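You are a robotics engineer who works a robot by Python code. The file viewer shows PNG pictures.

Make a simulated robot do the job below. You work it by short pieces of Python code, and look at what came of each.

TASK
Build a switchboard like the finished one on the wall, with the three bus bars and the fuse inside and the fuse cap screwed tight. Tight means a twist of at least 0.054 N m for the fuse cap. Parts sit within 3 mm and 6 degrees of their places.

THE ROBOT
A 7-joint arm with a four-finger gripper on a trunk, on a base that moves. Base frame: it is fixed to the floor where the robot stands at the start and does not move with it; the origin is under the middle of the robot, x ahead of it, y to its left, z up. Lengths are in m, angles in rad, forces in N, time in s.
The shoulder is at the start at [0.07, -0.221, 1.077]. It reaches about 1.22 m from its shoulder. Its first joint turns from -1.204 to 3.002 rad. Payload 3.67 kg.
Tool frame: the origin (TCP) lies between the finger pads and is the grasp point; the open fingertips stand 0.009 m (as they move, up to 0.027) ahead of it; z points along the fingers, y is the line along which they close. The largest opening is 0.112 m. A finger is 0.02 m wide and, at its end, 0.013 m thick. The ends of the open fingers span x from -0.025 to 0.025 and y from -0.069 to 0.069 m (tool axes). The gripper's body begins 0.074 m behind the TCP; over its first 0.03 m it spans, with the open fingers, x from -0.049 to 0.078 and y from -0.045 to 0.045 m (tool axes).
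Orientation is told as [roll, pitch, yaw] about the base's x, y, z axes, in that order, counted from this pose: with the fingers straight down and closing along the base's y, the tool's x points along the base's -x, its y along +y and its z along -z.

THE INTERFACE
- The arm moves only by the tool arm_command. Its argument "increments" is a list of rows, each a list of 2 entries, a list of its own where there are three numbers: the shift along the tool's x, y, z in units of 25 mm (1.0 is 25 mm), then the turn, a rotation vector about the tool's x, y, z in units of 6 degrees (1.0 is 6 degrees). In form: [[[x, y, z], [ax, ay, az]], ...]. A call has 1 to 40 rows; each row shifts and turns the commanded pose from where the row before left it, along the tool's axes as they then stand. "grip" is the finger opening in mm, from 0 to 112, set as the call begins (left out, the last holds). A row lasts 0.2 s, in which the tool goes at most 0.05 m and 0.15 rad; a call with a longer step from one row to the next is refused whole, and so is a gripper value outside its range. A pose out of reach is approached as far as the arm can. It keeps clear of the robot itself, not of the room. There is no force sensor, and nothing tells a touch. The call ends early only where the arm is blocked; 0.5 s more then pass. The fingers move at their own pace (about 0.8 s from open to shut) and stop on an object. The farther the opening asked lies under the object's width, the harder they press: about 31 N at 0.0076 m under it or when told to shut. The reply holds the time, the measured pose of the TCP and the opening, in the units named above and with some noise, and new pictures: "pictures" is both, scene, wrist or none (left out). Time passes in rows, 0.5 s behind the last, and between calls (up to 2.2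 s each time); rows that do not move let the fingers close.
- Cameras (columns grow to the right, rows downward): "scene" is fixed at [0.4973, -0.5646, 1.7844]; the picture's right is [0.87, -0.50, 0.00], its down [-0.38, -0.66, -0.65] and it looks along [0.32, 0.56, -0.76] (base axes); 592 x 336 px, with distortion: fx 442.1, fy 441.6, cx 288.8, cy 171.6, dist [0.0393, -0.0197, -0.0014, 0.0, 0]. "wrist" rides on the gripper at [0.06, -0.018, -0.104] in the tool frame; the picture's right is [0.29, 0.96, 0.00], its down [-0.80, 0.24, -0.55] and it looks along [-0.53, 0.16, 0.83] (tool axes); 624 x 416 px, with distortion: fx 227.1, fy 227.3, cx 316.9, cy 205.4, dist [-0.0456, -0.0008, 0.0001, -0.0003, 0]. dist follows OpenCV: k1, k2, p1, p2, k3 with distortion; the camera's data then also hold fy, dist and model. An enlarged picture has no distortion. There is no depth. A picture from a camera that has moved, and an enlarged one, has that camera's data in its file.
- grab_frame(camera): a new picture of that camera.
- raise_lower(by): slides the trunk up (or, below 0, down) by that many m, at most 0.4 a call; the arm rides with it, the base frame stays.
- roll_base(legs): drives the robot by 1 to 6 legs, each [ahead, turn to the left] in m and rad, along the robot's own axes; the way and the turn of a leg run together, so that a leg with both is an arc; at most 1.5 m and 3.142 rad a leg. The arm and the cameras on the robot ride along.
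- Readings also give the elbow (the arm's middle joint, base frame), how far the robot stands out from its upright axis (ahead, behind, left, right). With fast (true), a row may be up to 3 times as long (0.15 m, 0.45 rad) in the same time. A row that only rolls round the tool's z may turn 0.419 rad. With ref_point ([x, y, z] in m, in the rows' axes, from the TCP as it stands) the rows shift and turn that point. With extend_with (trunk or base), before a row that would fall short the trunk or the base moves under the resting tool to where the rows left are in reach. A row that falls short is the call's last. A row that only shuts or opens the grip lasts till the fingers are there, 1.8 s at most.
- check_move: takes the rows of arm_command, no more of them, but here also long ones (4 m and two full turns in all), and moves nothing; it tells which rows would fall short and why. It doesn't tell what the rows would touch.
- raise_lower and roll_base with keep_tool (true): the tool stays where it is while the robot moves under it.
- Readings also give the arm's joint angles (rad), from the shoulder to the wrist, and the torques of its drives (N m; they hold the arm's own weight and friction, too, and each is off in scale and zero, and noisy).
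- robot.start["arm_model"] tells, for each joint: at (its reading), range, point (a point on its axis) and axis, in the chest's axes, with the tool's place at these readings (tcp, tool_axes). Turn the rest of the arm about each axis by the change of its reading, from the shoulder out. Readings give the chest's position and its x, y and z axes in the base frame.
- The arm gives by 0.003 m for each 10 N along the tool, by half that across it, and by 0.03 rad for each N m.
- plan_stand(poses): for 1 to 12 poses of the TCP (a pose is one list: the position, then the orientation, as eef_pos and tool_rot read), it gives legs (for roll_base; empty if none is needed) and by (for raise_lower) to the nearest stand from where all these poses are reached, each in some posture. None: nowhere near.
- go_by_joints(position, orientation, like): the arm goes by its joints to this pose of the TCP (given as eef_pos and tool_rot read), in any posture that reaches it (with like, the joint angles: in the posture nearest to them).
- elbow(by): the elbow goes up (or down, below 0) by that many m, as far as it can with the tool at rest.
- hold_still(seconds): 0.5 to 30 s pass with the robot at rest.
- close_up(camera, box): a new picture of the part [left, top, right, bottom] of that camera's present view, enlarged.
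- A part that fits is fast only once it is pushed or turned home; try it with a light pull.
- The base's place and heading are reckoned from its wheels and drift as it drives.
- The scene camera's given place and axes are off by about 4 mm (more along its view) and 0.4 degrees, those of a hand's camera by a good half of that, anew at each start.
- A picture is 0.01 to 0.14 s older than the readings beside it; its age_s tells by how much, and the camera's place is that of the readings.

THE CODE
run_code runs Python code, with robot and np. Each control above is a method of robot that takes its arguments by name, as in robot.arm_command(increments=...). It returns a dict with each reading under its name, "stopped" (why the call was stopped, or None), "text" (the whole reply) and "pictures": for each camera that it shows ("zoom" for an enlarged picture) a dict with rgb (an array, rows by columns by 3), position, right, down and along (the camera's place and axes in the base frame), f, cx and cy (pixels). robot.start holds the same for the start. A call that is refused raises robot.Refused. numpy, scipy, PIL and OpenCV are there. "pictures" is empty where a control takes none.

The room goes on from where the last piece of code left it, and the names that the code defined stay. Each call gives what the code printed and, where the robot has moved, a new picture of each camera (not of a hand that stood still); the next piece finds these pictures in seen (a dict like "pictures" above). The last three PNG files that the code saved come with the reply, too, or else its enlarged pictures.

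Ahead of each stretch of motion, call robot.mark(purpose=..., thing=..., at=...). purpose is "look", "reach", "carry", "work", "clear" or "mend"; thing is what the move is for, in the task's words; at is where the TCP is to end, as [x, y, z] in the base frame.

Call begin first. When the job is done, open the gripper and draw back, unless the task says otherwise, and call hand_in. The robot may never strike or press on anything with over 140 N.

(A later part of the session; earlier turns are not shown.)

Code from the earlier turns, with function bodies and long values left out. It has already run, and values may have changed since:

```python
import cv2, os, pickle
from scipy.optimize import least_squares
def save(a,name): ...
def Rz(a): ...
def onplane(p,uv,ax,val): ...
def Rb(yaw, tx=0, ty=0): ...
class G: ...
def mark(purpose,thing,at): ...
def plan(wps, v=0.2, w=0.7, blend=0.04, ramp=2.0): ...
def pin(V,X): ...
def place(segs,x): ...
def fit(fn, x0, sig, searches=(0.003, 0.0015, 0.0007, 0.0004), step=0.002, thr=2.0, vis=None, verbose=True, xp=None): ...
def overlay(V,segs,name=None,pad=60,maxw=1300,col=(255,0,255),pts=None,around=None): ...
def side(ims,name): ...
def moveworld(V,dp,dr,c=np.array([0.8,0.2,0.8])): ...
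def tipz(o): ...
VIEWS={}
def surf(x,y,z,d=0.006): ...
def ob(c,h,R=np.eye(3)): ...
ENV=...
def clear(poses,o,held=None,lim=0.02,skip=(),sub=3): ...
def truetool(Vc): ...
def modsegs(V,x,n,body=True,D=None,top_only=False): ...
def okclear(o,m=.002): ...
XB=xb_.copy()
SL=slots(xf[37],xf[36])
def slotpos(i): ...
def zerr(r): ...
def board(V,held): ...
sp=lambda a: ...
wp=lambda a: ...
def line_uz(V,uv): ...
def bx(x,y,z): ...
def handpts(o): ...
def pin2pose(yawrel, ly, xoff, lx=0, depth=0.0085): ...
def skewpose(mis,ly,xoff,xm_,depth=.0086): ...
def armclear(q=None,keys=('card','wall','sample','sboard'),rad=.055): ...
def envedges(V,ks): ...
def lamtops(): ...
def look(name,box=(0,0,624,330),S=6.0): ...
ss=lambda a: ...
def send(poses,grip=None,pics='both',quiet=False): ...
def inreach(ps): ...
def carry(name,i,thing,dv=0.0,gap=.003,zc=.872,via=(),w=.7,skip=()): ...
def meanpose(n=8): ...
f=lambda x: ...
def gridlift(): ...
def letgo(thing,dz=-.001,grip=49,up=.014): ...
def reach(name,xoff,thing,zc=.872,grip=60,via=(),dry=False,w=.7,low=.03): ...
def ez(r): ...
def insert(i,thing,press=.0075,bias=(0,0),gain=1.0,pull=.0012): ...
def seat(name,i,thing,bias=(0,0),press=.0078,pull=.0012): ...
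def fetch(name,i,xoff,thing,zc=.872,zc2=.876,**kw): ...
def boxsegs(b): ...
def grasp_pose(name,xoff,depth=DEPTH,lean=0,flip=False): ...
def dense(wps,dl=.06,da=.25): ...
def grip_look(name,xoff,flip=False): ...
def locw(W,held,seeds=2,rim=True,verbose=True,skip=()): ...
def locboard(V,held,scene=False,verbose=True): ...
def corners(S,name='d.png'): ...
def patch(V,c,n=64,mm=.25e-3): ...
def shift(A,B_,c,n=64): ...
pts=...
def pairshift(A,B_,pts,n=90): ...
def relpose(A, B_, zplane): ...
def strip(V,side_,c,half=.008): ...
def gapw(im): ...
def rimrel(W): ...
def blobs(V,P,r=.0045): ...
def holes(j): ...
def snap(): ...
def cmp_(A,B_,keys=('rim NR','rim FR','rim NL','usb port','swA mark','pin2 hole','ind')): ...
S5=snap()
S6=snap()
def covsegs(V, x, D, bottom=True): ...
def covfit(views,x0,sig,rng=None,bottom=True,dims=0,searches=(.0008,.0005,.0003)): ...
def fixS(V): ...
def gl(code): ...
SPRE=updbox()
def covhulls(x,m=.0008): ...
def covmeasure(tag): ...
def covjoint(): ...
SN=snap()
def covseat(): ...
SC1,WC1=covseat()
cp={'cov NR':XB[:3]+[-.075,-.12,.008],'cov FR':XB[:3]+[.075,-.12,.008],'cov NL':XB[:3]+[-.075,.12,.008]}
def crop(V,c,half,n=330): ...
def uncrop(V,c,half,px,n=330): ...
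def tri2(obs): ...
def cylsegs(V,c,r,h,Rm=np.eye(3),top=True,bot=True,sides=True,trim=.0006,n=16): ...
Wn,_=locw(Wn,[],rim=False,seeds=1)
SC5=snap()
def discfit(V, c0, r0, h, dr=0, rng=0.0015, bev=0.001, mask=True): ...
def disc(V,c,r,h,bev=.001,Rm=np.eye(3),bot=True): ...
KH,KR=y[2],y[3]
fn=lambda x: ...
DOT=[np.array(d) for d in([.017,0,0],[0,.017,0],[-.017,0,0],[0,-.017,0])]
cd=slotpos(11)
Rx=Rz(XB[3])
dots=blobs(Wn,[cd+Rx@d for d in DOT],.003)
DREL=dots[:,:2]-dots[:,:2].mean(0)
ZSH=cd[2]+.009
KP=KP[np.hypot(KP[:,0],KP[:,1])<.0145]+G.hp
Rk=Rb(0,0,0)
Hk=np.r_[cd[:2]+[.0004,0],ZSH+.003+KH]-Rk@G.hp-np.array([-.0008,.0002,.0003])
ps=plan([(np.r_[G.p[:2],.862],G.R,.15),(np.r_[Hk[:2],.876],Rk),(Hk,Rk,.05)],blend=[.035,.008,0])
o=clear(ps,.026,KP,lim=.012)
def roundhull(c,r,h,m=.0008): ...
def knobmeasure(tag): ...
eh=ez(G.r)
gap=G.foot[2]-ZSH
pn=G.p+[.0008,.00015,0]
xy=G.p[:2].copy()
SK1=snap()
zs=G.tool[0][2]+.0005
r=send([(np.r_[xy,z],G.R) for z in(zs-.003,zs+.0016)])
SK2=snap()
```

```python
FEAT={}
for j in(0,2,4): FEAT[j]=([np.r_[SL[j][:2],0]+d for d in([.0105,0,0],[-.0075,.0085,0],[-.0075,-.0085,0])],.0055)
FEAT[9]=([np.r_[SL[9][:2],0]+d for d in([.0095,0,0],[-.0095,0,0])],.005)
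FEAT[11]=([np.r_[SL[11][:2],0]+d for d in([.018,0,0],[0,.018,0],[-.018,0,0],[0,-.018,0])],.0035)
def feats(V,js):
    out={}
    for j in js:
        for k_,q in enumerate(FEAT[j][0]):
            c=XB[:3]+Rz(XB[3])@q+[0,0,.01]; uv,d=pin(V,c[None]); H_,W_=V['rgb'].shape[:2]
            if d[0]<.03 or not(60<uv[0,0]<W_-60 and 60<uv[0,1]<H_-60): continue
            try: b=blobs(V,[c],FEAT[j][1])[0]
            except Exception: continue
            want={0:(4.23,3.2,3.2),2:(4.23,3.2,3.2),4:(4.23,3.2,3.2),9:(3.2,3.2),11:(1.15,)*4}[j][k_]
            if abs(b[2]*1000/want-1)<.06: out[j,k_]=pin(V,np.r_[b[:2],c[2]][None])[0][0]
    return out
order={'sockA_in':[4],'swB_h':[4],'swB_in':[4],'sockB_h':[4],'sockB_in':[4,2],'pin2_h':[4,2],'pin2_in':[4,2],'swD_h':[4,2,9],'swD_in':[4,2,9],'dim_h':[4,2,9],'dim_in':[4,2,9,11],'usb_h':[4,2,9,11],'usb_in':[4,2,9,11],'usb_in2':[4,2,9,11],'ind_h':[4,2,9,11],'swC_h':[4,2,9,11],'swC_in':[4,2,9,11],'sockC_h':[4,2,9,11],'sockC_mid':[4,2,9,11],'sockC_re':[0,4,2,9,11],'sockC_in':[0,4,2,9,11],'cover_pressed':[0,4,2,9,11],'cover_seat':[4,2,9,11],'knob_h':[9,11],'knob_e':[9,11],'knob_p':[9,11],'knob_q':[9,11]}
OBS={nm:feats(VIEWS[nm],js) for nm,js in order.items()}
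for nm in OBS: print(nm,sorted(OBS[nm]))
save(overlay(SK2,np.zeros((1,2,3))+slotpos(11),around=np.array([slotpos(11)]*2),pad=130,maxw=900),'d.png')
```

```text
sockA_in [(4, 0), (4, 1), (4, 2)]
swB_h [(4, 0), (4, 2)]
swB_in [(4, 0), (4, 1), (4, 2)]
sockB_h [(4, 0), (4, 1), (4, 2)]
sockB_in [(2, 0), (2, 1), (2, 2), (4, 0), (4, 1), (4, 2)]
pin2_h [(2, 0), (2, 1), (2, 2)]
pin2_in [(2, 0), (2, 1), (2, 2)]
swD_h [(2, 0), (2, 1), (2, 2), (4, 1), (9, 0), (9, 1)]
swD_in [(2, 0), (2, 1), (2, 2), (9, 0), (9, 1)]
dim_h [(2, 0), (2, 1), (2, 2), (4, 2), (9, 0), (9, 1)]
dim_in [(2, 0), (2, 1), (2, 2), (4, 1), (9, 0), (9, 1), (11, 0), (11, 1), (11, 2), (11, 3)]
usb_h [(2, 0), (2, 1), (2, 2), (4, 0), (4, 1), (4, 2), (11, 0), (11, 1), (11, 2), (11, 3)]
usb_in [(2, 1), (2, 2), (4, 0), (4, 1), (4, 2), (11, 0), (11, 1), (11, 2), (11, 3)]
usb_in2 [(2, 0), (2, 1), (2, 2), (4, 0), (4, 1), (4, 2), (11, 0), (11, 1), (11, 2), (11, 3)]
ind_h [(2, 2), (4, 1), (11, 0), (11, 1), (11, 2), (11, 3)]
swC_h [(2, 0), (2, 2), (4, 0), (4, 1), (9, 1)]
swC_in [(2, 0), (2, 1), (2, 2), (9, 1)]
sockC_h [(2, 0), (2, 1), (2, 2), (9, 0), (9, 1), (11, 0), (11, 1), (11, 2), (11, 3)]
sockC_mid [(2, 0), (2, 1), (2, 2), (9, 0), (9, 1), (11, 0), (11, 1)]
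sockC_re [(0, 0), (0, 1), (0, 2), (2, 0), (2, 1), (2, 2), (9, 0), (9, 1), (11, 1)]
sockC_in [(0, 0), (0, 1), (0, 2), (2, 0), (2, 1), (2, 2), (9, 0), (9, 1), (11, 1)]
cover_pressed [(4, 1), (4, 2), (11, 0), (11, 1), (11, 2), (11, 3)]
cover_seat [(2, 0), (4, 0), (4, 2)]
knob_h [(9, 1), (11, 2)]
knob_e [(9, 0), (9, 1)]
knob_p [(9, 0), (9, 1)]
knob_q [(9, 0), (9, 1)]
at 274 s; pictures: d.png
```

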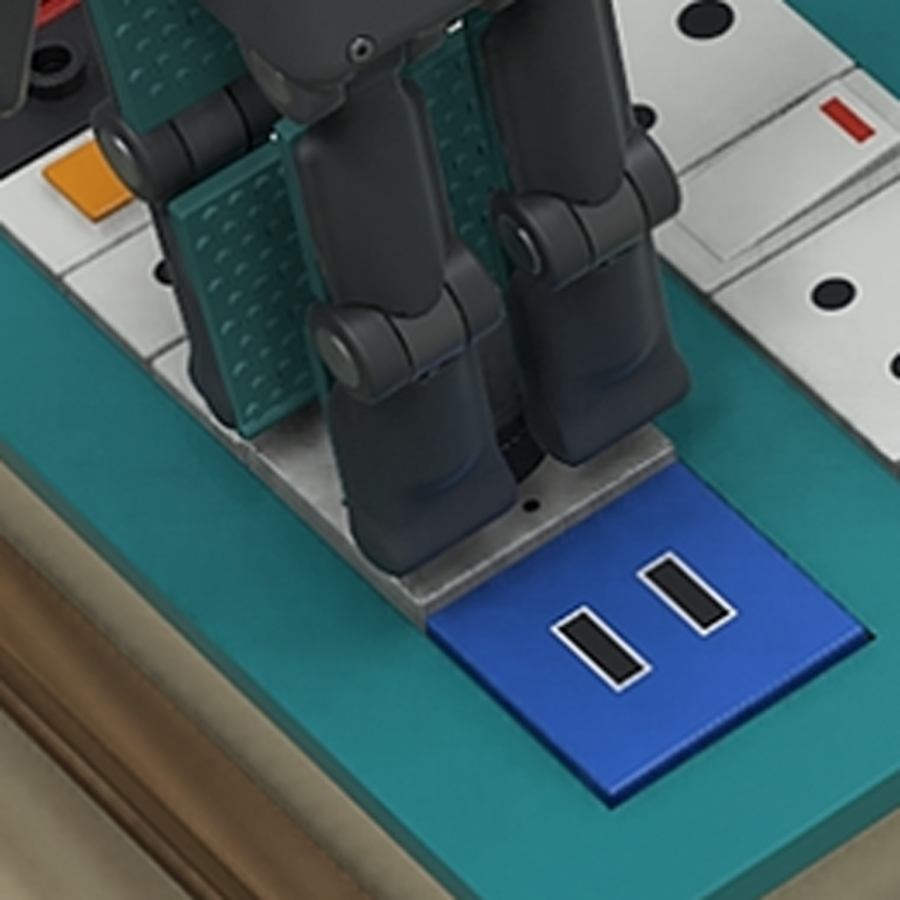

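```python
ims=[]
for V in(SC5,SK1,SK2):
    xs_=np.r_[slotpos(11)+[.0002,0,0],XB[3],0,0]; e=place(np.array(modsegs(V,xs_,2,False,top_only=True)),xs_)
    ims.append(overlay(V,e,around=e,pad=20,maxw=600))
side(ims,'d.png')
# bundle fit: feature places in the board frame, a camera pose per picture; the module under pull gets its own shift
keys=sorted({k for o in OBS.values() for k in o}); X0=np.array([FEAT[j][0][k_]+[0,0,.01] for j,k_ in keys]); names=[n for n in OBS if len(OBS[n])>=5]
free={'sockB_in':2,'dim_in':11,'sockC_re':0,'sockC_in':0}
def unpack(y): return X0+np.c_[y[:2*len(keys)].reshape(-1,2),np.zeros(len(keys))]*1e-3,y[2*len(keys):2*len(keys)+6*len(names)].reshape(-1,6),y[2*len(keys)+6*len(names):].reshape(-1,3)
def resid(y):
    X,C,F=unpack(y); out=[]
    for n,c in zip(names,C):
        V=VIEWS[n]; Vm=moveworld(V,c[:3]*1e-3,c[3:]*1e-3,V['position']+V['along']*.12); ks=sorted(OBS[n]); P=np.array([X[keys.index(k)]+(F[list(free).index(n)]*1e-3 if free.get(n)==k[0] else 0) for k in ks])
        out+=list(((pin(Vm,P@Rz(XB[3]).T+XB[:3])[0]-np.array([OBS[n][k] for k in ks]))/.4).ravel())+list(c/[2,2,2,3,3,6])
    return np.r_[out,y[:2*len(keys)]/.7,F.ravel()/3]
sol=least_squares(resid,np.zeros(2*len(keys)+6*len(names)+3*len(free)),loss='soft_l1'); X,C,F=unpack(sol.x)
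for n,f_ in zip(free,F): print(n,'module shift mm',np.round(f_,2))
for n,c in zip(names,C):
    V=VIEWS[n]; Vm=moveworld(V,c[:3]*1e-3,c[3:]*1e-3,V['position']+V['along']*.12); o={}
    for k in sorted(OBS[n]):
        P=(X[keys.index(k)]+(F[list(free).index(n)]*1e-3 if free.get(n)==k[0] else 0))@Rz(XB[3]).T+XB[:3]; q=onplane(Vm,OBS[n][k],P[2]) if False else None
        r_=pin(Vm,P[None])[0][0]-OBS[n][k]; o.setdefault(k[0],[]).append(r_)
    print(n,{j:np.round(np.mean(v,0),1).tolist() for j,v in o.items()})
```

```text
sockB_in module shift mm [0.04 1.07 1.73]
dim_in module shift mm [ 0.06  0.   -0.21]
sockC_re module shift mm [-0.02  0.05  2.09]
sockC_in module shift mm [-0.35  0.13  2.15]
sockB_in {2: [-0.1, -0.7], 4: [-0.0, -0.0]}
swD_h {2: [0.3, 0.1], 4: [-30.1, -0.2], 9: [-0.0, 0.0]}
swD_in {2: [-0.0, 0.0], 9: [0.0, -0.0]}
dim_h {2: [0.0, -0.2], 4: [-26.1, 0.5], 9: [0.1, 0.2]}
dim_in {2: [-0.0, 0.2], 4: [12.5, -1.0], 9: [-0.2, -0.1], 11: [-0.0, 0.0]}
usb_h {2: [-0.0, -0.0], 4: [0.0, 0.1], 11: [-0.0, -0.0]}
usb_in {2: [0.0, -0.0], 4: [-0.0, 0.0], 11: [0.0, 0.0]}
usb_in2 {2: [0.0, 0.0], 4: [0.0, -0.1], 11: [-0.0, 0.0]}
ind_h {2: [-13.4, -0.7], 4: [0.4, 0.8], 11: [0.1, 0.0]}
swC_h {2: [-0.1, -0.0], 4: [-0.0, 0.0], 9: [0.1, -0.0]}
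sockC_h {2: [0.0, -0.0], 9: [0.0, 0.2], 11: [-0.0, -0.0]}
sockC_mid {2: [-0.0, -0.0], 9: [0.0, 0.0], 11: [0.0, -0.0]}
sockC_re {0: [0.0, -0.0], 2: [-0.0, -0.0], 9: [-0.0, -0.0], 11: [0.1, 0.1]}
sockC_in {0: [-0.0, -0.0], 2: [-0.0, 0.0], 9: [-0.0, -0.0], 11: [0.0, 0.1]}
cover_pressed {4: [0.0, -0.0], 11: [-0.0, 0.0]}
at 274 s; pictures: d.png
```

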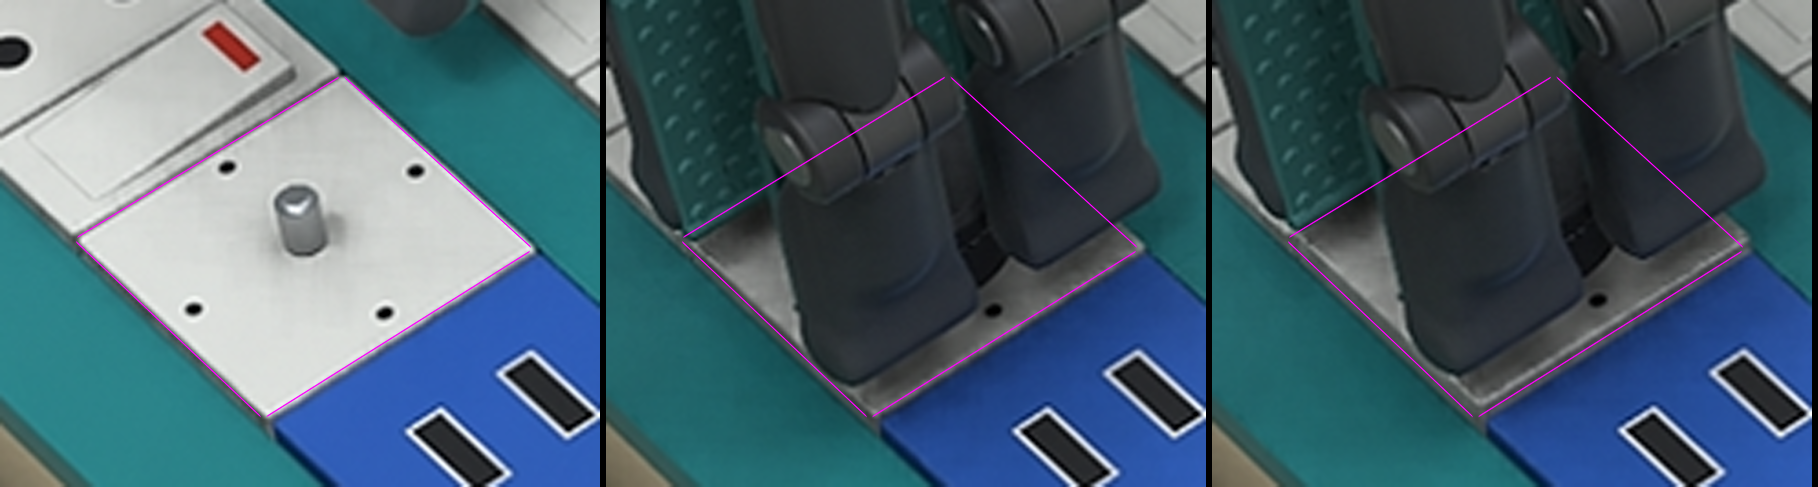

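```python
def three(nm):
    W=VIEWS[nm]; Wc,_=locw(W,[roundhull(slotpos(11)+[0,0,.022],.016,.02)],rim=False,seeds=1,verbose=False,skip=(11,))
    P=[slotpos(12)+[-.007,0,0],slotpos(9)+[-.0095,0,0],slotpos(11)+[-.018,0,0]]
    a=patch(Wc,slotpos(12)+[-.007,-.004,0],110,1e-4)
    b=blobs(Wc,P[1:2],.005)[0]; d=blobs(Wc,P[2:],.003)[0]
    return Wc,b,d
ref=None
for nm in('knob_h','knob_e','knob_p','knob_q'):
    Wc,b,d=three(nm)
    if ref is None: ref=(Wc,b,d)
    s=shift(ref[0],Wc,slotpos(12)+[-.007,-.004,0],44)[0]; sb=(b-ref[1])[:2]*1000; sd=(d-ref[2])[:2]*1000
    print(nm,'usb',np.round(s,2),'pin2',np.round(sb,2),'dot',np.round(sd,2),'dot rel',np.round(sd-(.55*s+.45*sb),2))
pts['dim dotR']=slotpos(11)+[0,-.018,0]; pts['dim dotN']=slotpos(11)+[-.018,0,0]
for a,b,n_ in((SPRE,SC1,'pre->drop'),(SC1,SC5,'drop->pressed'),(SC5,SK1,'->knob press'),(SC5,SK2,'->knob pull')):
    print(n_,[(k_,np.round(shift(a,b,pts[k_],24 if 'dot' in k_ else 64)[0],2)) for k_ in('dim dotR','usb port')])
```

```text
knob_h usb [-0. -0.] pin2 [0. 0.] dot [0. 0.] dot rel [0. 0.]
knob_e usb [-0.01 -0.02] pin2 [ 0.01 -0.05] dot [-0.   -0.05] dot rel [-0.   -0.02]
knob_p usb [-0.01 -0.03] pin2 [ 0.02 -0.08] dot [0.4  0.15] dot rel [0.39 0.2 ]
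knob_q usb [-0.   -0.01] pin2 [ 0.01 -0.03] dot [1.11 0.34] dot rel [1.1  0.36]
pre->drop [('dim dotR', array([ 0.59, -0.16], dtype=float32)), ('usb port', array([ 0.61, -0.17], dtype=float32))]
drop->pressed [('dim dotR', array([-0.02,  0.05], dtype=float32)), ('usb port', array([-0.01,  0.07], dtype=float32))]
->knob press [('dim dotR', array([0.55, 0.12], dtype=float32)), ('usb port', array([ 0.16, -0.06], dtype=float32))]
Traceback (most recent call last):
  File "code175", line 15, in <module>
    print(n_,[(k_,np.round(shift(a,b,pts[k_],24 if 'dot' in k_ else 64)[0],2)) for k_ in('dim dotR','usb port')])
                           ~~~~~^^^^^^^^^^^^^^^^^^^^^^^^^^^^^^^^^^^^^^^
  File "code139", line 7, in shift
    cc,M=cv2.findTransformECC(a,b,M,cv2.MOTION_TRANSLATION,(3,100,1e-6),None,5); return np.array([M[1,2],M[0,2]])*.25,cc
         ~~~~~~~~~~~~~~~~~~~~^^^^^^^^^^^^^^^^^^^^^^^^^^^^^^^^^^^^^^^^^^^^^^^^^^
cv2.error: OpenCV(4.12.0) /io/opencv/modules/video/src/ecc.cpp:574: error: (-7:Iterations do not converge) NaN encountered. in function 'findTransformECC'
at 274 s; pictures: none, as the robot has not moved
```

```python
def shiftI(A,B_,c,n=22):
    uv=pin(A,c[None])[0][0]; x,y=np.round(uv).astype(int)
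    a=A['rgb'][y-n:y+n,x-n:x+n].astype(np.float32); b=B_['rgb'][y-n:y+n,x-n:x+n].astype(np.float32)
    a=a.mean(2); b=b.mean(2); a=(a-a.mean())/a.std(); b=(b-b.mean())/b.std()
    cc,M=cv2.findTransformECC(a,b,np.eye(2,3,dtype=np.float32),cv2.MOTION_TRANSLATION,(3,100,1e-6),None,3)
    J=np.array([pin(A,(c+d)[None])[0][0]-uv for d in([.001,0,0],[0,.001,0])]).T; return np.linalg.solve(J,M[:,2]),cc
print([V['rgb'].shape for V in(S6,SPRE,SN,SC1,SC5,SK1,SK2)],[(V['cx'],V['cy']) for V in(S6,SPRE,SN,SC1,SC5,SK1,SK2)])
ims=[]
for V in(S6,SPRE,SC1,SK2):
    ims.append(np.vstack([crop(V,XB[:3]+d,.014,300) for d in([-.0746,-.1198,-.02],[.0746,-.1198,-.02],[-.0746,.1198,-.02])]))
side(ims,'d.png')
def wall(V):
    # the foot of the box's near and right walls where they meet the jig's rails, and the upright corner edges
    out=[]
    for c,ax in((XB[:3]+[-.0746,-.1198,-.019],'NR'),(XB[:3]+[.0746,-.1198,-.016],'FR'),(XB[:3]+[-.0746,.1198,-.018],'NL')):
        c=XB[:3]+Rz(XB[3])@(c-XB[:3]); e=np.array([[c+[0,0,.004],c-[0,0,.004]]])
        d=np.cross(c-V['position'],[0,0,1]); d/=np.linalg.norm(d)
        x=fit(lambda x:[(dict(V,mask=None),e+d*x[0])],np.zeros(1),[.003],searches=(.0015,.0008,.0005),step=.0005,verbose=False); out.append(round(float(x[0]*1000),2))
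    return out,np.round(d,2)
for n_,V in(('S5',S5),('S6',S6),('pre',SPRE),('SN',SN),('drop',SC1),('pressed',SC5),('knob press',SK1),('knob pull',SK2)):
    print(n_,wall(V),'usb port',np.round(shift(S6,V,pts['usb port'],48)[0],2))
```

```text
[(602, 751, 3), (602, 751, 3), (602, 751, 3), (602, 751, 3), (602, 751, 3), (602, 751, 3), (602, 751, 3)] [(np.float64(924.0), np.float64(442.0)), (np.float64(924.0), np.float64(442.0)), (np.float64(924.0), np.float64(442.0)), (np.float64(924.0), np.float64(442.0)), (np.float64(924.0), np.float64(442.0)), (np.float64(924.0), np.float64(442.0)), (np.float64(924.0), np.float64(442.0))]
S5 ([-0.63, -0.25, -0.09], array([ 0.94, -0.34,  0.  ])) usb port [0.23 0.81]
S6 ([-0.51, 0.03, -0.02], array([ 0.94, -0.34,  0.  ])) usb port [-0. -0.]
pre ([-0.7, 0.63, -0.09], array([ 0.94, -0.34,  0.  ])) usb port [-0.   -0.01]
SN ([-0.43, 0.05, -0.09], array([ 0.94, -0.34,  0.  ])) usb port [-0.01 -0.04]
drop ([0.22, 0.63, 0.3], array([ 0.94, -0.34,  0.  ])) usb port [ 0.61 -0.18]
pressed ([0.21, 0.59, 0.3], array([ 0.94, -0.34,  0.  ])) usb port [ 0.6  -0.11]
knob press ([-0.9, 0.67, 0.4], array([ 0.94, -0.34,  0.  ])) usb port [ 0.76 -0.16]
knob pull ([-0.93, 0.73, 0.39], array([ 0.94, -0.34,  0.  ])) usb port [ 0.83 -0.08]
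at 274 s; pictures: d.png
```

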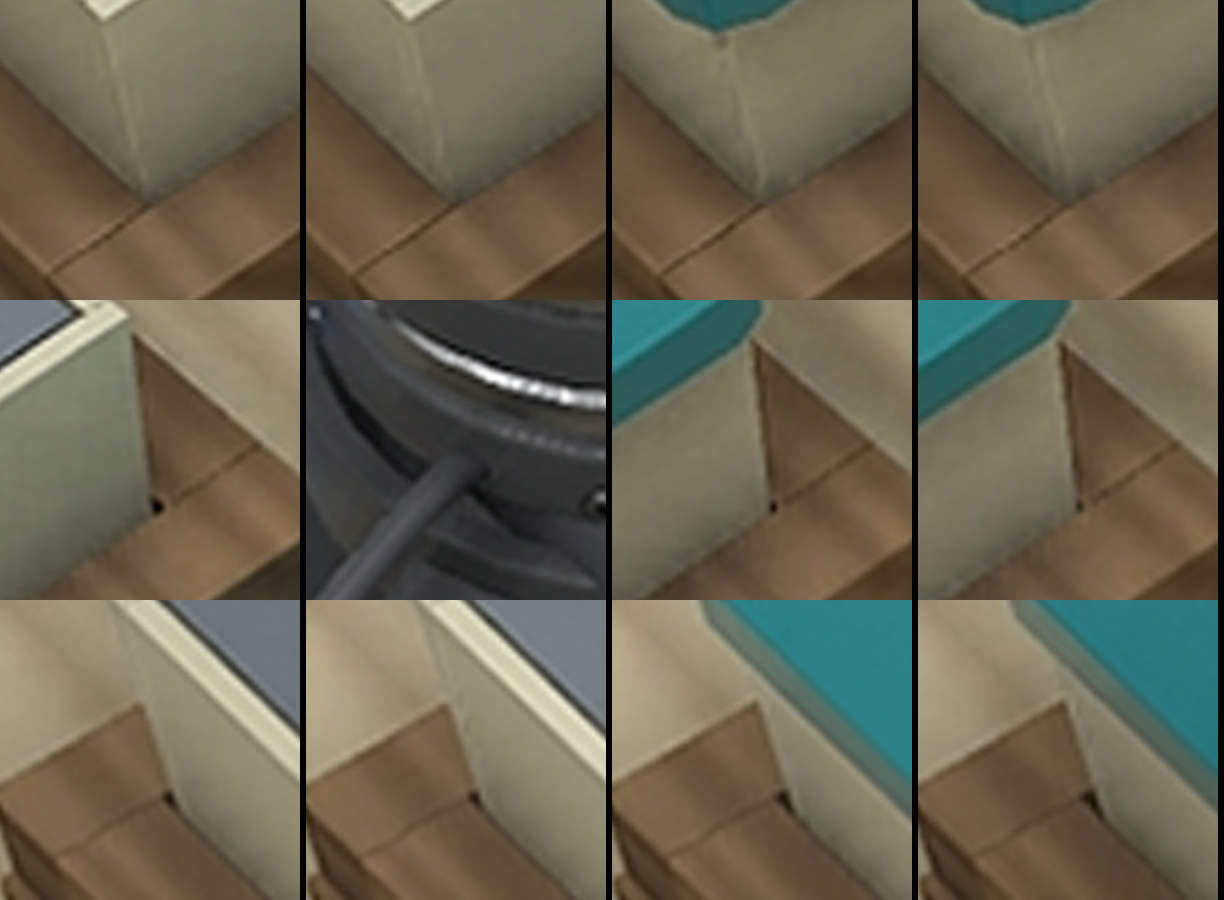

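```python
zs=.8502; xy=G.p[:2]+[-.0004,-.0001]; mark('mend','dimmer',np.r_[xy,zs])
r=send([(np.r_[xy,z],G.R) for z in(zs,zs-.004,zs-.0075)],pics='wrist'); look('knob_p2',(60,0,600,300)); SK3=snap()
r=send([(np.r_[xy,z],G.R) for z in(zs-.003,zs+.0013)]); look('knob_q2',(60,0,600,300)); SK4=snap()
def dotrel(nm):
    Wc,b,d=three(nm); s=shift(ref[0],Wc,slotpos(12)+[-.007,-.004,0],44)[0]; sb=(b-ref[1])[:2]*1000; sd=(d-ref[2])[:2]*1000
    print(nm,'dot rel',np.round(sd-(.55*s+.45*sb),2),'tool-cmd',np.round((truetool(Wc)[0]-G.p)*1000,2),'tool z',round(truetool(Wc)[0][2]*1000,2))
for nm in('knob_p','knob_q','knob_p2','knob_q2'): dotrel(nm)
ims=[]
for V in(SC5,SK3,SK4):
    ims.append(overlay(V,e,around=e,pad=20,maxw=600)) if False else ims.append(crop(V,slotpos(11)+[0,-.012,0],.03,560))
side(ims,'d.png')
```

```text
t 275.1 stop None p [750.  159.7 850.4] err [-1.7  0.6  7.7] rot err [-0.11 -0.46 -0.06] open 26.1
  q [ 2.63 -0.12  0.    2.29  0.3  -0.34  0.34] tau [25.19  1.22 -1.68 -4.82  0.22  0.52 -0.03] chest z 1.0789
  by cam: err [-0.87  0.61  8.02] rot [-0.09 -0.33 -0.06]
t 275.8 stop None p [751.3 160.6 851.3] err [-0.3  1.5 -0.2] rot err [-0.06 -0.23 -0.12] open 26.1
  q [ 2.63 -0.12  0.    2.29  0.3  -0.35  0.34] tau [35.51  2.07 -2.82 -7.67  0.09  0.01 -0.06] chest z 1.0780
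  by cam: err [-1.09  0.77 -1.06] rot [-0.06 -0.15 -0.03]
knob_p dot rel [0.39 0.2 ] tool-cmd [-1.44  0.49 -1.56] tool z 849.94
knob_q dot rel [1.1  0.36] tool-cmd [-1.25  0.42  0.38] tool z 851.88
knob_p2 dot rel [-0.02  0.41] tool-cmd [-1.84  0.7  -1.51] tool z 849.99
knob_q2 dot rel [0.46 0.41] tool-cmd [-1.49  0.59 -0.88] tool z 850.62
at 276 s; pictures: scene, wrist, d.png
```

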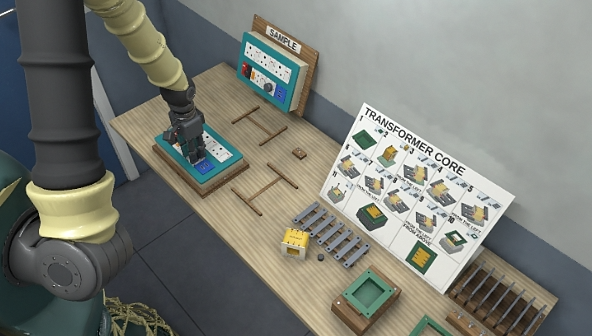

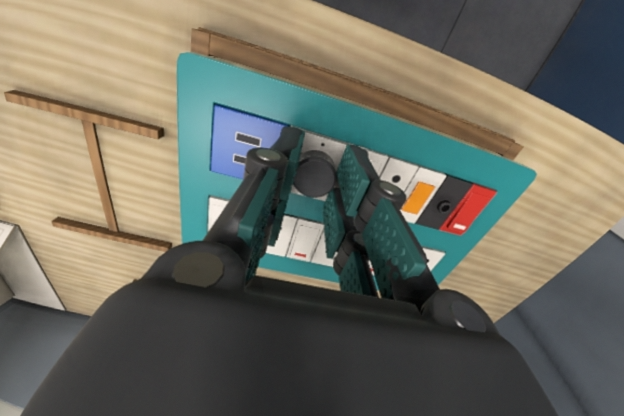

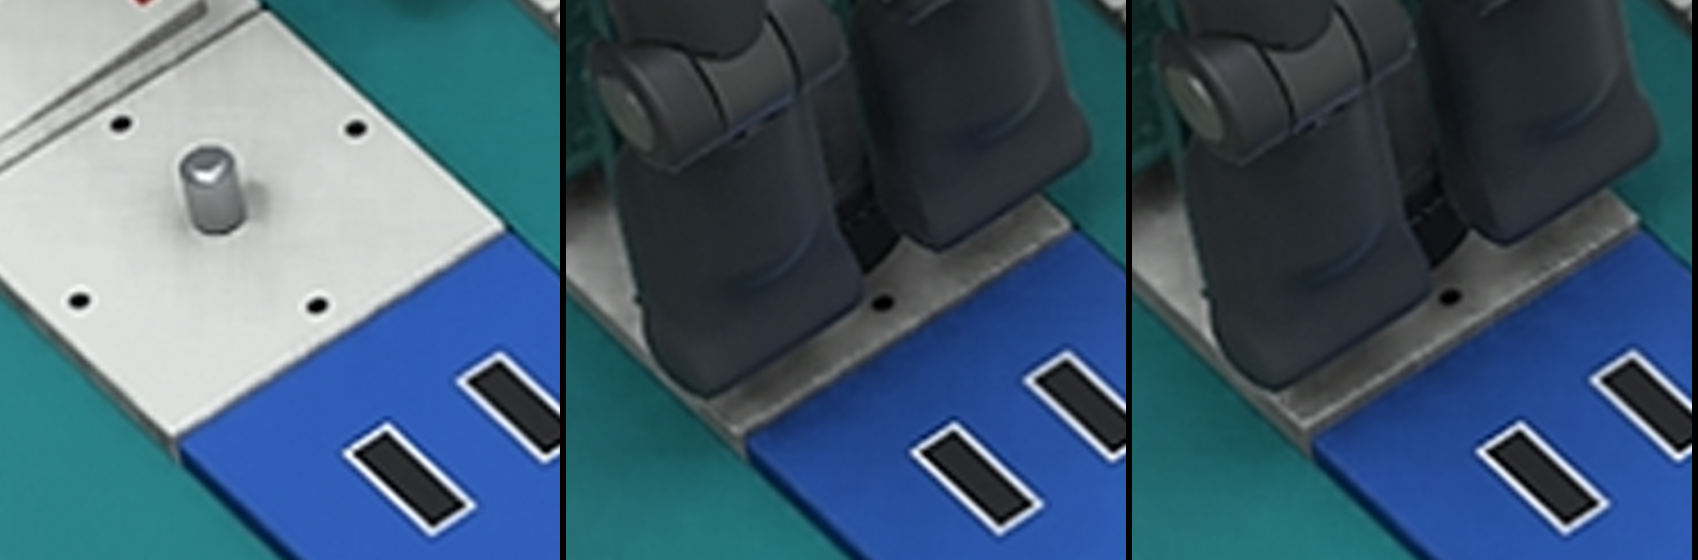

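```python
for n in('swD_h','dim_h','dim_in','ind_h'):
    OBS[n]={k:v for k,v in OBS[n].items() if not(k[0]==4 and n!='ind_h') and not(n=='ind_h' and k[0]==2)}
names=[n for n in OBS if len(OBS[n])>=5]; free={'sockC_re':0}
sol=least_squares(resid,np.zeros(2*len(keys)+6*len(names)+3*len(free)),loss='soft_l1'); X,C,F=unpack(sol.x)
cen={j:np.mean([X[keys.index(k)] for k in keys if k[0]==j],0)[:2]*1000 for j in FEAT}
th=np.arctan2(cen[0][0]-cen[4][0],cen[0][1]-cen[4][1]); Q=np.array([[np.cos(th),-np.sin(th)],[np.sin(th),np.cos(th)]])
for j in FEAT:
    Pj_=np.array([X[keys.index(k)][:2] for k in keys if k[0]==j])*1000@Q.T; c=Pj_.mean(0)
    if j in(0,2,4): yw=np.arctan2(Pj_[1,0]-Pj_[2,0],Pj_[1,1]-Pj_[2,1]); yw2=np.arctan2(Pj_[0,1]-Pj_[1:,1].mean(),Pj_[0,0]-Pj_[1:,0].mean()); yw=(-yw+yw2)/2
    elif j==9: yw=np.arctan2(Pj_[0,1]-Pj_[1,1],Pj_[0,0]-Pj_[1,0])
    else: yw=(np.arctan2(Pj_[0,1]-Pj_[2,1],Pj_[0,0]-Pj_[2,0])-np.arctan2(Pj_[1,0]-Pj_[3,0],Pj_[1,1]-Pj_[3,1]))/2
    print(j,np.round(c,3),'yaw mrad',round(yw*1000,1),np.round(Pj_-c,2).tolist())
print(F,np.sqrt(np.mean(sol.fun**2)))
```

```text
0 [31.201 79.178] yaw mrad -1.8 [[13.38, -0.0], [-6.66, 9.51], [-6.72, -9.51]]
2 [31.203 11.394] yaw mrad 2.2 [[13.38, 0.04], [-6.71, 9.52], [-6.68, -9.56]]
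4 [ 31.201 -56.375] yaw mrad -5.7 [[13.38, -0.08], [-6.64, 9.58], [-6.74, -9.5]]
9 [-32.646  22.66 ] yaw mrad -10.6 [[9.54, -0.1], [-9.54, 0.1]]
11 [-32.69  -33.842] yaw mrad 0.7 [[18.24, 0.02], [-0.01, 18.25], [-18.24, -0.02], [0.01, -18.24]]
[[ 0.3285 -0.0741  0.0034]] 0.6429121940138027
at 276 s; pictures: none, as the robot has not moved
```

```python
xy=G.p[:2]+[-.0001,-.0004]
r=send([(np.r_[xy,.8510],G.R),(np.r_[xy,.8498],G.R)],pics='wrist'); look('knob_c',(60,0,600,300)); dotrel('knob_c'); SK5=snap()
print(wall(SK4),wall(SK5),shift(S6,SK4,pts['usb port'],48),shift(S6,SK5,pts['usb port'],48))
save(crop(SK5,slotpos(11)+[0,-.012,0],.03,560),'d.png')
```

```text
t 276.4 stop None p [751.3 160.5 850.8] err [-0.3  1.8  1. ] rot err [-0.   -0.34 -0.12] open 26.1
  q [ 2.63 -0.12  0.    2.29  0.3  -0.35  0.34] tau [34.62  2.19 -2.46 -7.37  0.14  0.08 -0.01] chest z 1.0784
  by cam: err [-0.53  1.64  0.39] rot [-0.08 -0.11 -0.01]
knob_c dot rel [0.39 0.2 ] tool-cmd [-1.29  0.89  0.32] tool z 850.12
([-0.7, 0.74, 0.42], array([ 0.94, -0.34,  0.  ])) ([0.53, 0.72, 0.41], array([ 0.94, -0.34,  0.  ])) (array([ 0.8487, -0.0761], dtype=float32), 0.9815714441765709) (array([ 0.8493, -0.0774], dtype=float32), 0.9813602557683637)
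at 277 s; pictures: scene, wrist, d.png
```

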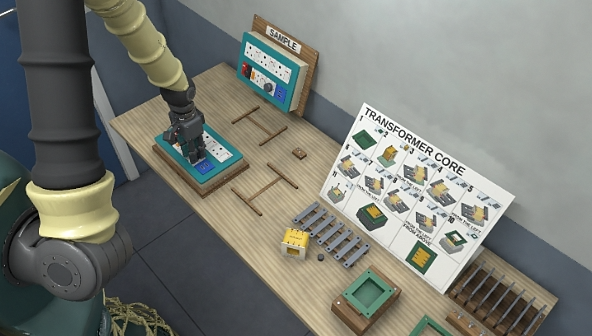

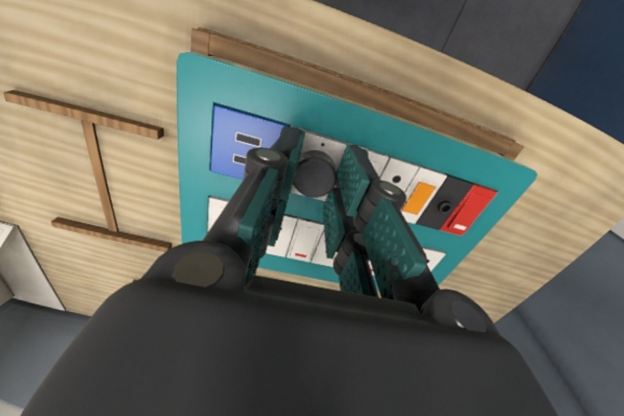

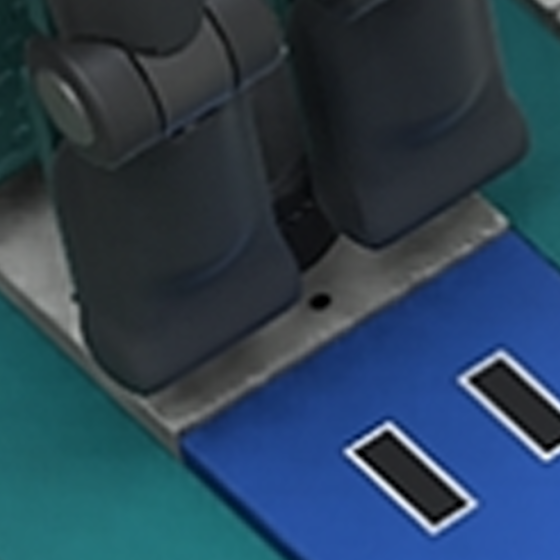

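```python
xy=G.p[:2]+[-.0005,-.0002]
r=send([(np.r_[xy,.8499],G.R)],pics='wrist'); look('knob_c',(60,0,600,300)); dotrel('knob_c'); SK6=snap()
print(wall(SK6),shift(S6,SK6,pts['usb port'],48))
save(crop(SK6,slotpos(11)+[0,-.012,0],.03,560),'d.png')
```

```text
t 277.0 stop None p [751.5 159.4 850.7] err [0.5 0.9 0.8] rot err [-0.   -0.4  -0.12] open 26.1
  q [ 2.63 -0.12  0.    2.29  0.3  -0.35  0.34] tau [34.11  2.74 -2.11 -6.11 -0.03 -0.41 -0.02] chest z 1.0784
  by cam: err [0.6  0.25 0.89] rot [-0.01 -0.47  0.01]
knob_c dot rel [0.36 0.14] tool-cmd [-0.88  0.98  0.07] tool z 849.97
([0.51, 0.71, 0.41], array([ 0.94, -0.34,  0.  ])) (array([ 0.8536, -0.0813], dtype=float32), 0.9810707917329439)
at 277 s; pictures: scene, wrist, d.png
```

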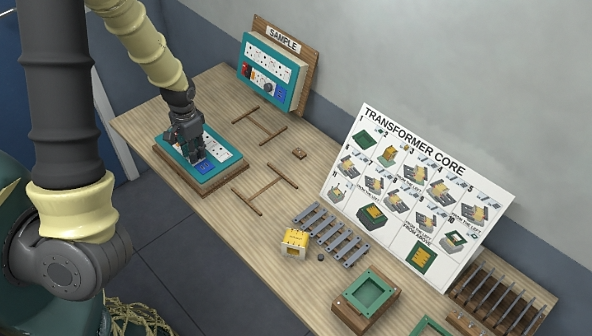

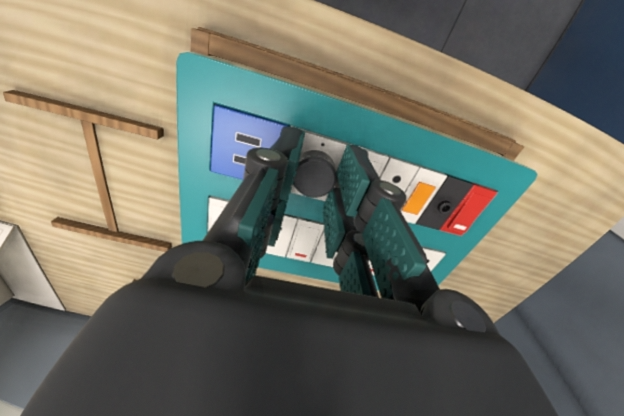

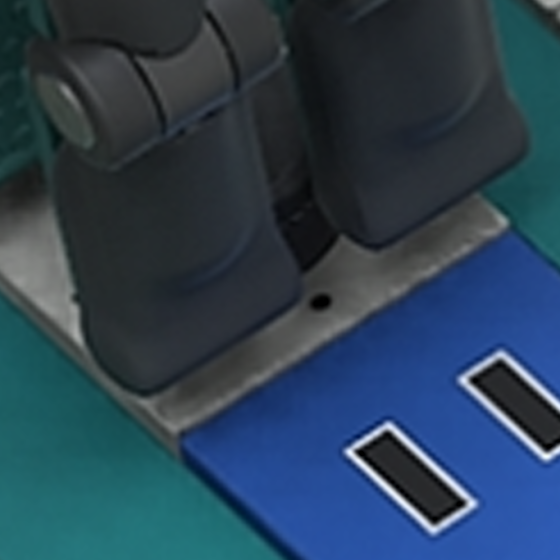

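```python
xy=G.p[:2]+[-.0002,-.00005]
r=send([(np.r_[xy,.8508],G.R),(np.r_[xy,.8501],G.R)],pics='wrist',quiet=True); look('knob_c',(60,0,600,300)); dotrel('knob_c')
zt=.8144+tipz(.031)+.0018; mark('mend','dimmer',np.r_[xy,zt])
r=send([(np.r_[xy,z],G.R) for z in(.8501,.8501,zt+.002,zt-.002,zt-.0075)],grip=31); look('knob_d',(60,0,600,300)); dotrel('knob_d'); SK7=snap()
print(wall(SK7),shift(S6,SK7,pts['usb port'],48))
save(crop(SK7,slotpos(11)+[0,-.005,0],.04,800),'d.png')
```

```text
knob_c dot rel [-0.44 -0.2 ] tool-cmd [-1.49  0.73 -0.05] tool z 850.05
t 279.4 stop None p [750.6 160.5 844.4] err [-0.3  2.1  8.7] rot err [ 1.09 -1.32 -0.11] open 31.6
  q [ 2.62 -0.11  0.01  2.3   0.31 -0.3   0.33] tau [23.14  1.14 -1.82 -1.41 -0.11 -0.66 -0.13] chest z 1.0770
  by cam: err [-2.56  1.56  8.79] rot [ 0.97 -1.17 -0.07]
knob_d dot rel [-1.43  0.13] tool-cmd [-1.63  1.46  8.54] tool z 844.24
([0.5, 0.7, 0.42], array([ 0.94, -0.34,  0.  ])) (array([ 0.825 , -0.1463], dtype=float32), 0.9685415570035621)
at 279 s; pictures: scene, wrist, d.png
```

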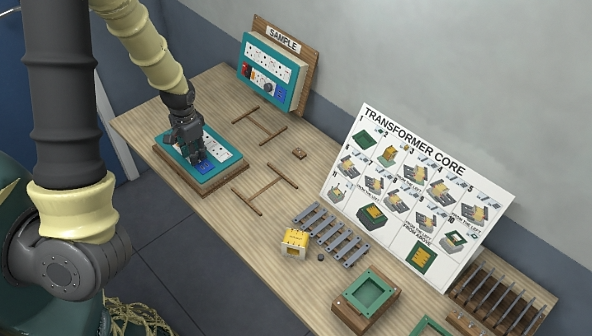

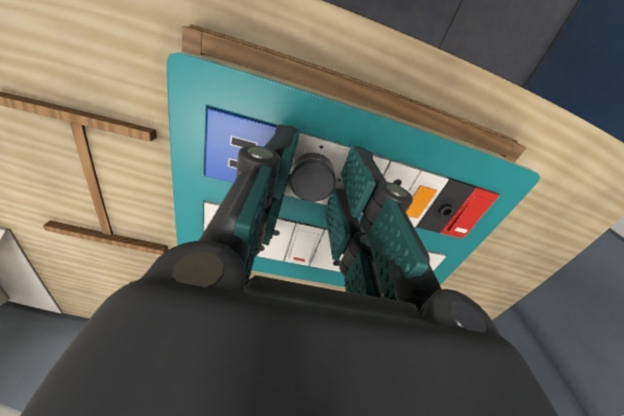

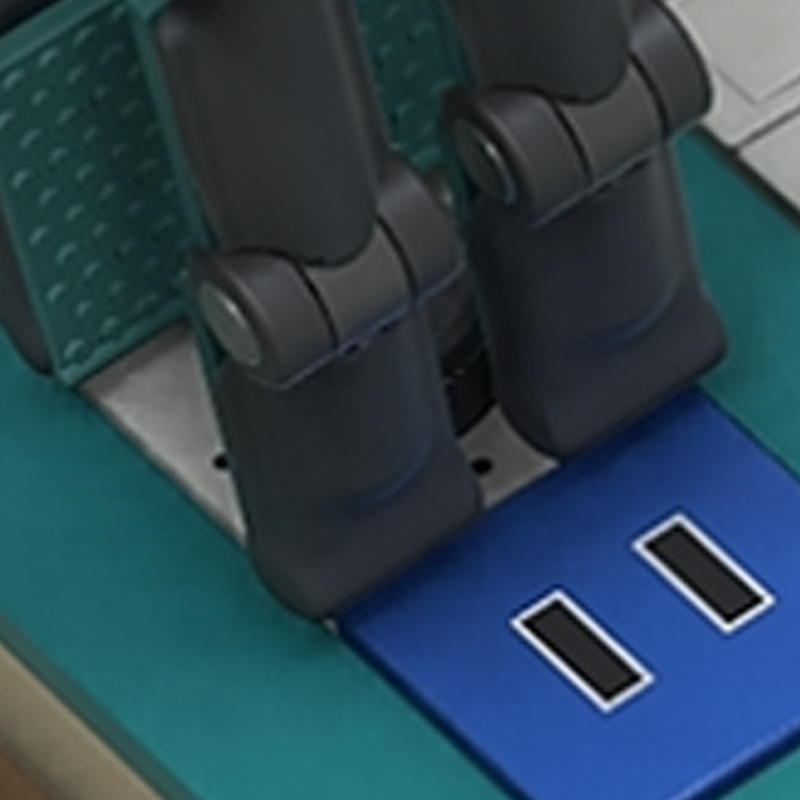

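```python
cK=slotpos(11)[:2]+[.0008,-.0002]
xy=G.p[:2]+[.0003,-.0008]
mark('mend','dimmer',np.r_[xy,.851])
ps=[(np.r_[G.p[:2],.844],G.R),(np.r_[xy,.851],G.R)]
p_,R_=G.p,G.R; G.p,G.R=ps[-1]; ps+=plan([(np.r_[xy,.851],Rb(89.5))],w=1.6,ramp=1); G.p,G.R=p_,R_
r=send(ps,grip=34)
SK8=snap(); W=look('knob_r',(60,0,600,300)); Wc,B=locw(W,[roundhull(slotpos(11)+[0,0,.014],.014,.014)],rim=False,seeds=1,skip=(11,)); p,R=truetool(Wc)
d=blobs(Wc,[slotpos(11)+[0,-.018,0]],.003)[0]; print('tool-cmd',(p-G.p)*1000,'tool - dimmer',(p[:2]-d[:2]-Rz(XB[3])[:2,:2]@[0,.0181])*1000)
side([crop(SC5,slotpos(10),.03,500),crop(SK8,slotpos(10),.03,500),overlay(Wc,B[0][1],around=np.array([slotpos(11)+[-.03,-.05,0],slotpos(11)+[.03,.05,0],slotpos(11)+[.03,-.05,0]]),maxw=700,pad=10)],'d.png')
```

```text
t 281.5 stop None p [751.  159.8 850.8] err [-0.2  2.1 -0.2] rot err [ 0.06 -0.06 -0.18] open 34.2
  q [ 2.62  0.09  0.12  2.29 -0.4  -0.36 -0.56] tau [36.68 -2.89  1.4  -6.54  0.21  0.17 -0.01] chest z 1.0773
  by cam: err [-0.86  1.12 -0.46] rot [ 0.1  -0.21 -0.12]
locw [-0.18  0.99  0.1  -2.07  2.6  -2.85] 536 631 0.54
tool-cmd [-1.8662  1.4716 -0.382 ] tool - dimmer [ 0.0509 -0.5135]
at 282 s; pictures: scene, wrist, d.png
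```

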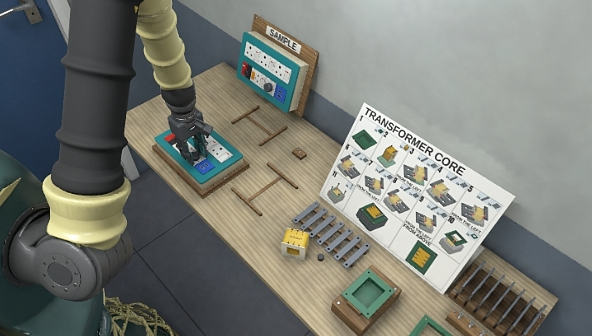

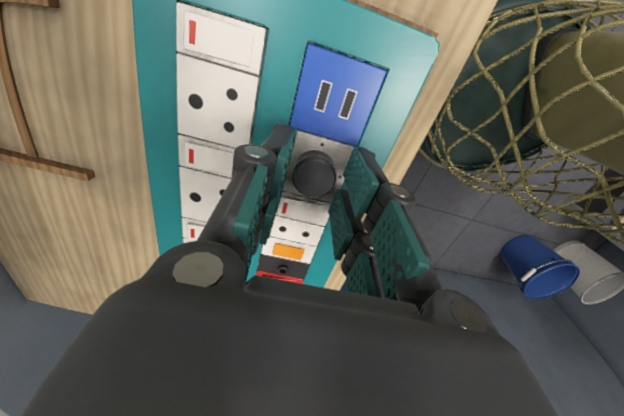

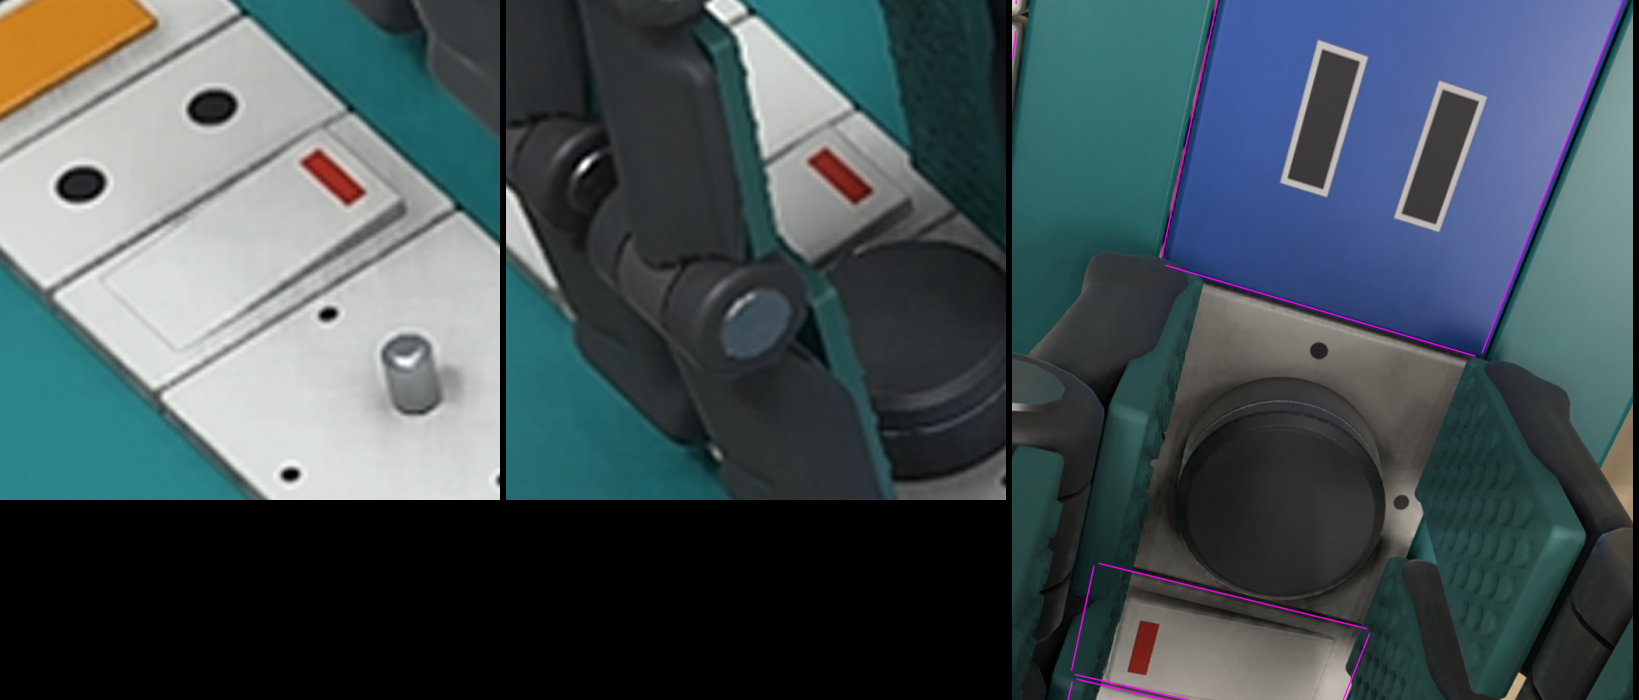

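```python
def rel2(nm,refnm='sockC_h',verbose=True):
    # dimmer's right dot against the USB ports beside it, compared with a picture in which the dimmer was fast
    out=[]
    for n in(refnm,nm):
        Wc,_=locw(VIEWS[n],[roundhull(slotpos(11)+[0,0,.014],.014,.014)],rim=False,seeds=1,verbose=False,skip=(11,)); out.append(Wc)
    A,B_=out; s=np.mean([shift(A,B_,slotpos(12)+[du,0,0],52)[0] for du in(-.006,.006)],0)
    d=[blobs(V,[slotpos(11)+[0,-.018,0]],.003)[0] for V in out]; sd=(d[1]-d[0])[:2]*1000
    print(nm,'usb',np.round(s,2),'dot rel',np.round(sd-s,2),'tool z',round(truetool(B_)[0][2]*1000,2)); return B_
rel2('knob_r','cover_pressed'); rel2('cover_seat','cover_pressed') if False else None
xy=G.p[:2]+[0,-.0003]; zt=.8144+tipz(.031)+.0018-.0002; mark('mend','dimmer',np.r_[xy,zt])
r=send([(np.r_[xy,z],G.R) for z in(.849,zt+.0015,zt-.002,zt-.0075)],grip=30.5); look('knob_d',(60,0,600,300)); Wc=rel2('knob_d','cover_pressed'); SK9=snap()
print(wall(SK9),shift(S6,SK9,pts['usb port'],48))
side([crop(SK9,slotpos(11),.04,600),crop(Wc,slotpos(11),.04,600)],'d.png')
```

```text
Traceback (most recent call last):
  File "code183", line 9, in <module>
    rel2('knob_r','cover_pressed'); rel2('cover_seat','cover_pressed') if False else None
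    ~~~~^^^^^^^^^^^^^^^^^^^^^^^^^^
  File "code183", line 6, in rel2
    A,B_=out; s=np.mean([shift(A,B_,slotpos(12)+[du,0,0],52)[0] for du in(-.006,.006)],0)
                         ~~~~~^^^^^^^^^^^^^^^^^^^^^^^^^^^^^^
  File "code139", line 7, in shift
    cc,M=cv2.findTransformECC(a,b,M,cv2.MOTION_TRANSLATION,(3,100,1e-6),None,5); return np.array([M[1,2],M[0,2]])*.25,cc
         ~~~~~~~~~~~~~~~~~~~~^^^^^^^^^^^^^^^^^^^^^^^^^^^^^^^^^^^^^^^^^^^^^^^^^^
cv2.error: OpenCV(4.12.0) /io/opencv/modules/video/src/ecc.cpp:574: error: (-7:Iterations do not converge) NaN encountered. in function 'findTransformECC'
at 282 s; pictures: none, as the robot has not moved
```

```python
def portc(V,c):
    for _ in range(2):
        n=160; a=patch(V,c,n,1e-4)[55:105]; w=np.clip((a-np.percentile(a,20))/(np.percentile(a,97)-np.percentile(a,20)),0,1)
        m=(w>.6).astype(np.uint8); pts_=np.argwhere(m); (cy,cx),(h_,w_),an=cv2.minAreaRect(pts_.astype(np.float32)); c=c+np.r_[(cy+55-n/2)*1e-4,(cx-n/2)*1e-4,0]
    return c[:2],(h_,w_)
def ports(V):
    c=slotpos(12)+[.0004,0,0]; n=300; a=patch(V,c,n,1e-4); w=a-np.median(a); w=np.clip(w/np.percentile(w,98.5),0,1); w=np.clip((w-.35)/.3,0,1)
    ij=np.indices((n,n)); return c[:2]+((ij*w).sum((1,2))/w.sum()-n/2)*1e-4,w
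def dimoff(nm):
    Wc,_=locw(VIEWS[nm],[roundhull(slotpos(11)+[0,0,.014],.014,.014)],rim=False,seeds=2,verbose=False,skip=(11,))
    pc_,w=ports(Wc); d=blobs(Wc,[slotpos(11)+[.0004,-.018,0]],.003)[0]
    print(nm,'dot - ports',np.round(Rz(XB[3])[:2,:2].T@(d[:2]-pc_)*1000,2),'dot r',round(d[2]*1000,2),'tool z',round(truetool(Wc)[0][2]*1000,2)); return Wc,w
ws=[dimoff(n)[1] for n in('cover_pressed','usb_in2','knob_r')]
save(np.hstack(ws)*255,'d.png')
```

```text
cover_pressed dot - ports [-1.36 25.34] dot r 1.15 tool z 839.6
usb_in2 dot - ports [-0.19 28.23] dot r 1.17 tool z 836.68
knob_r dot - ports [-0.46 26.7 ] dot r 1.17 tool z 850.03
at 282 s; pictures: d.png
```

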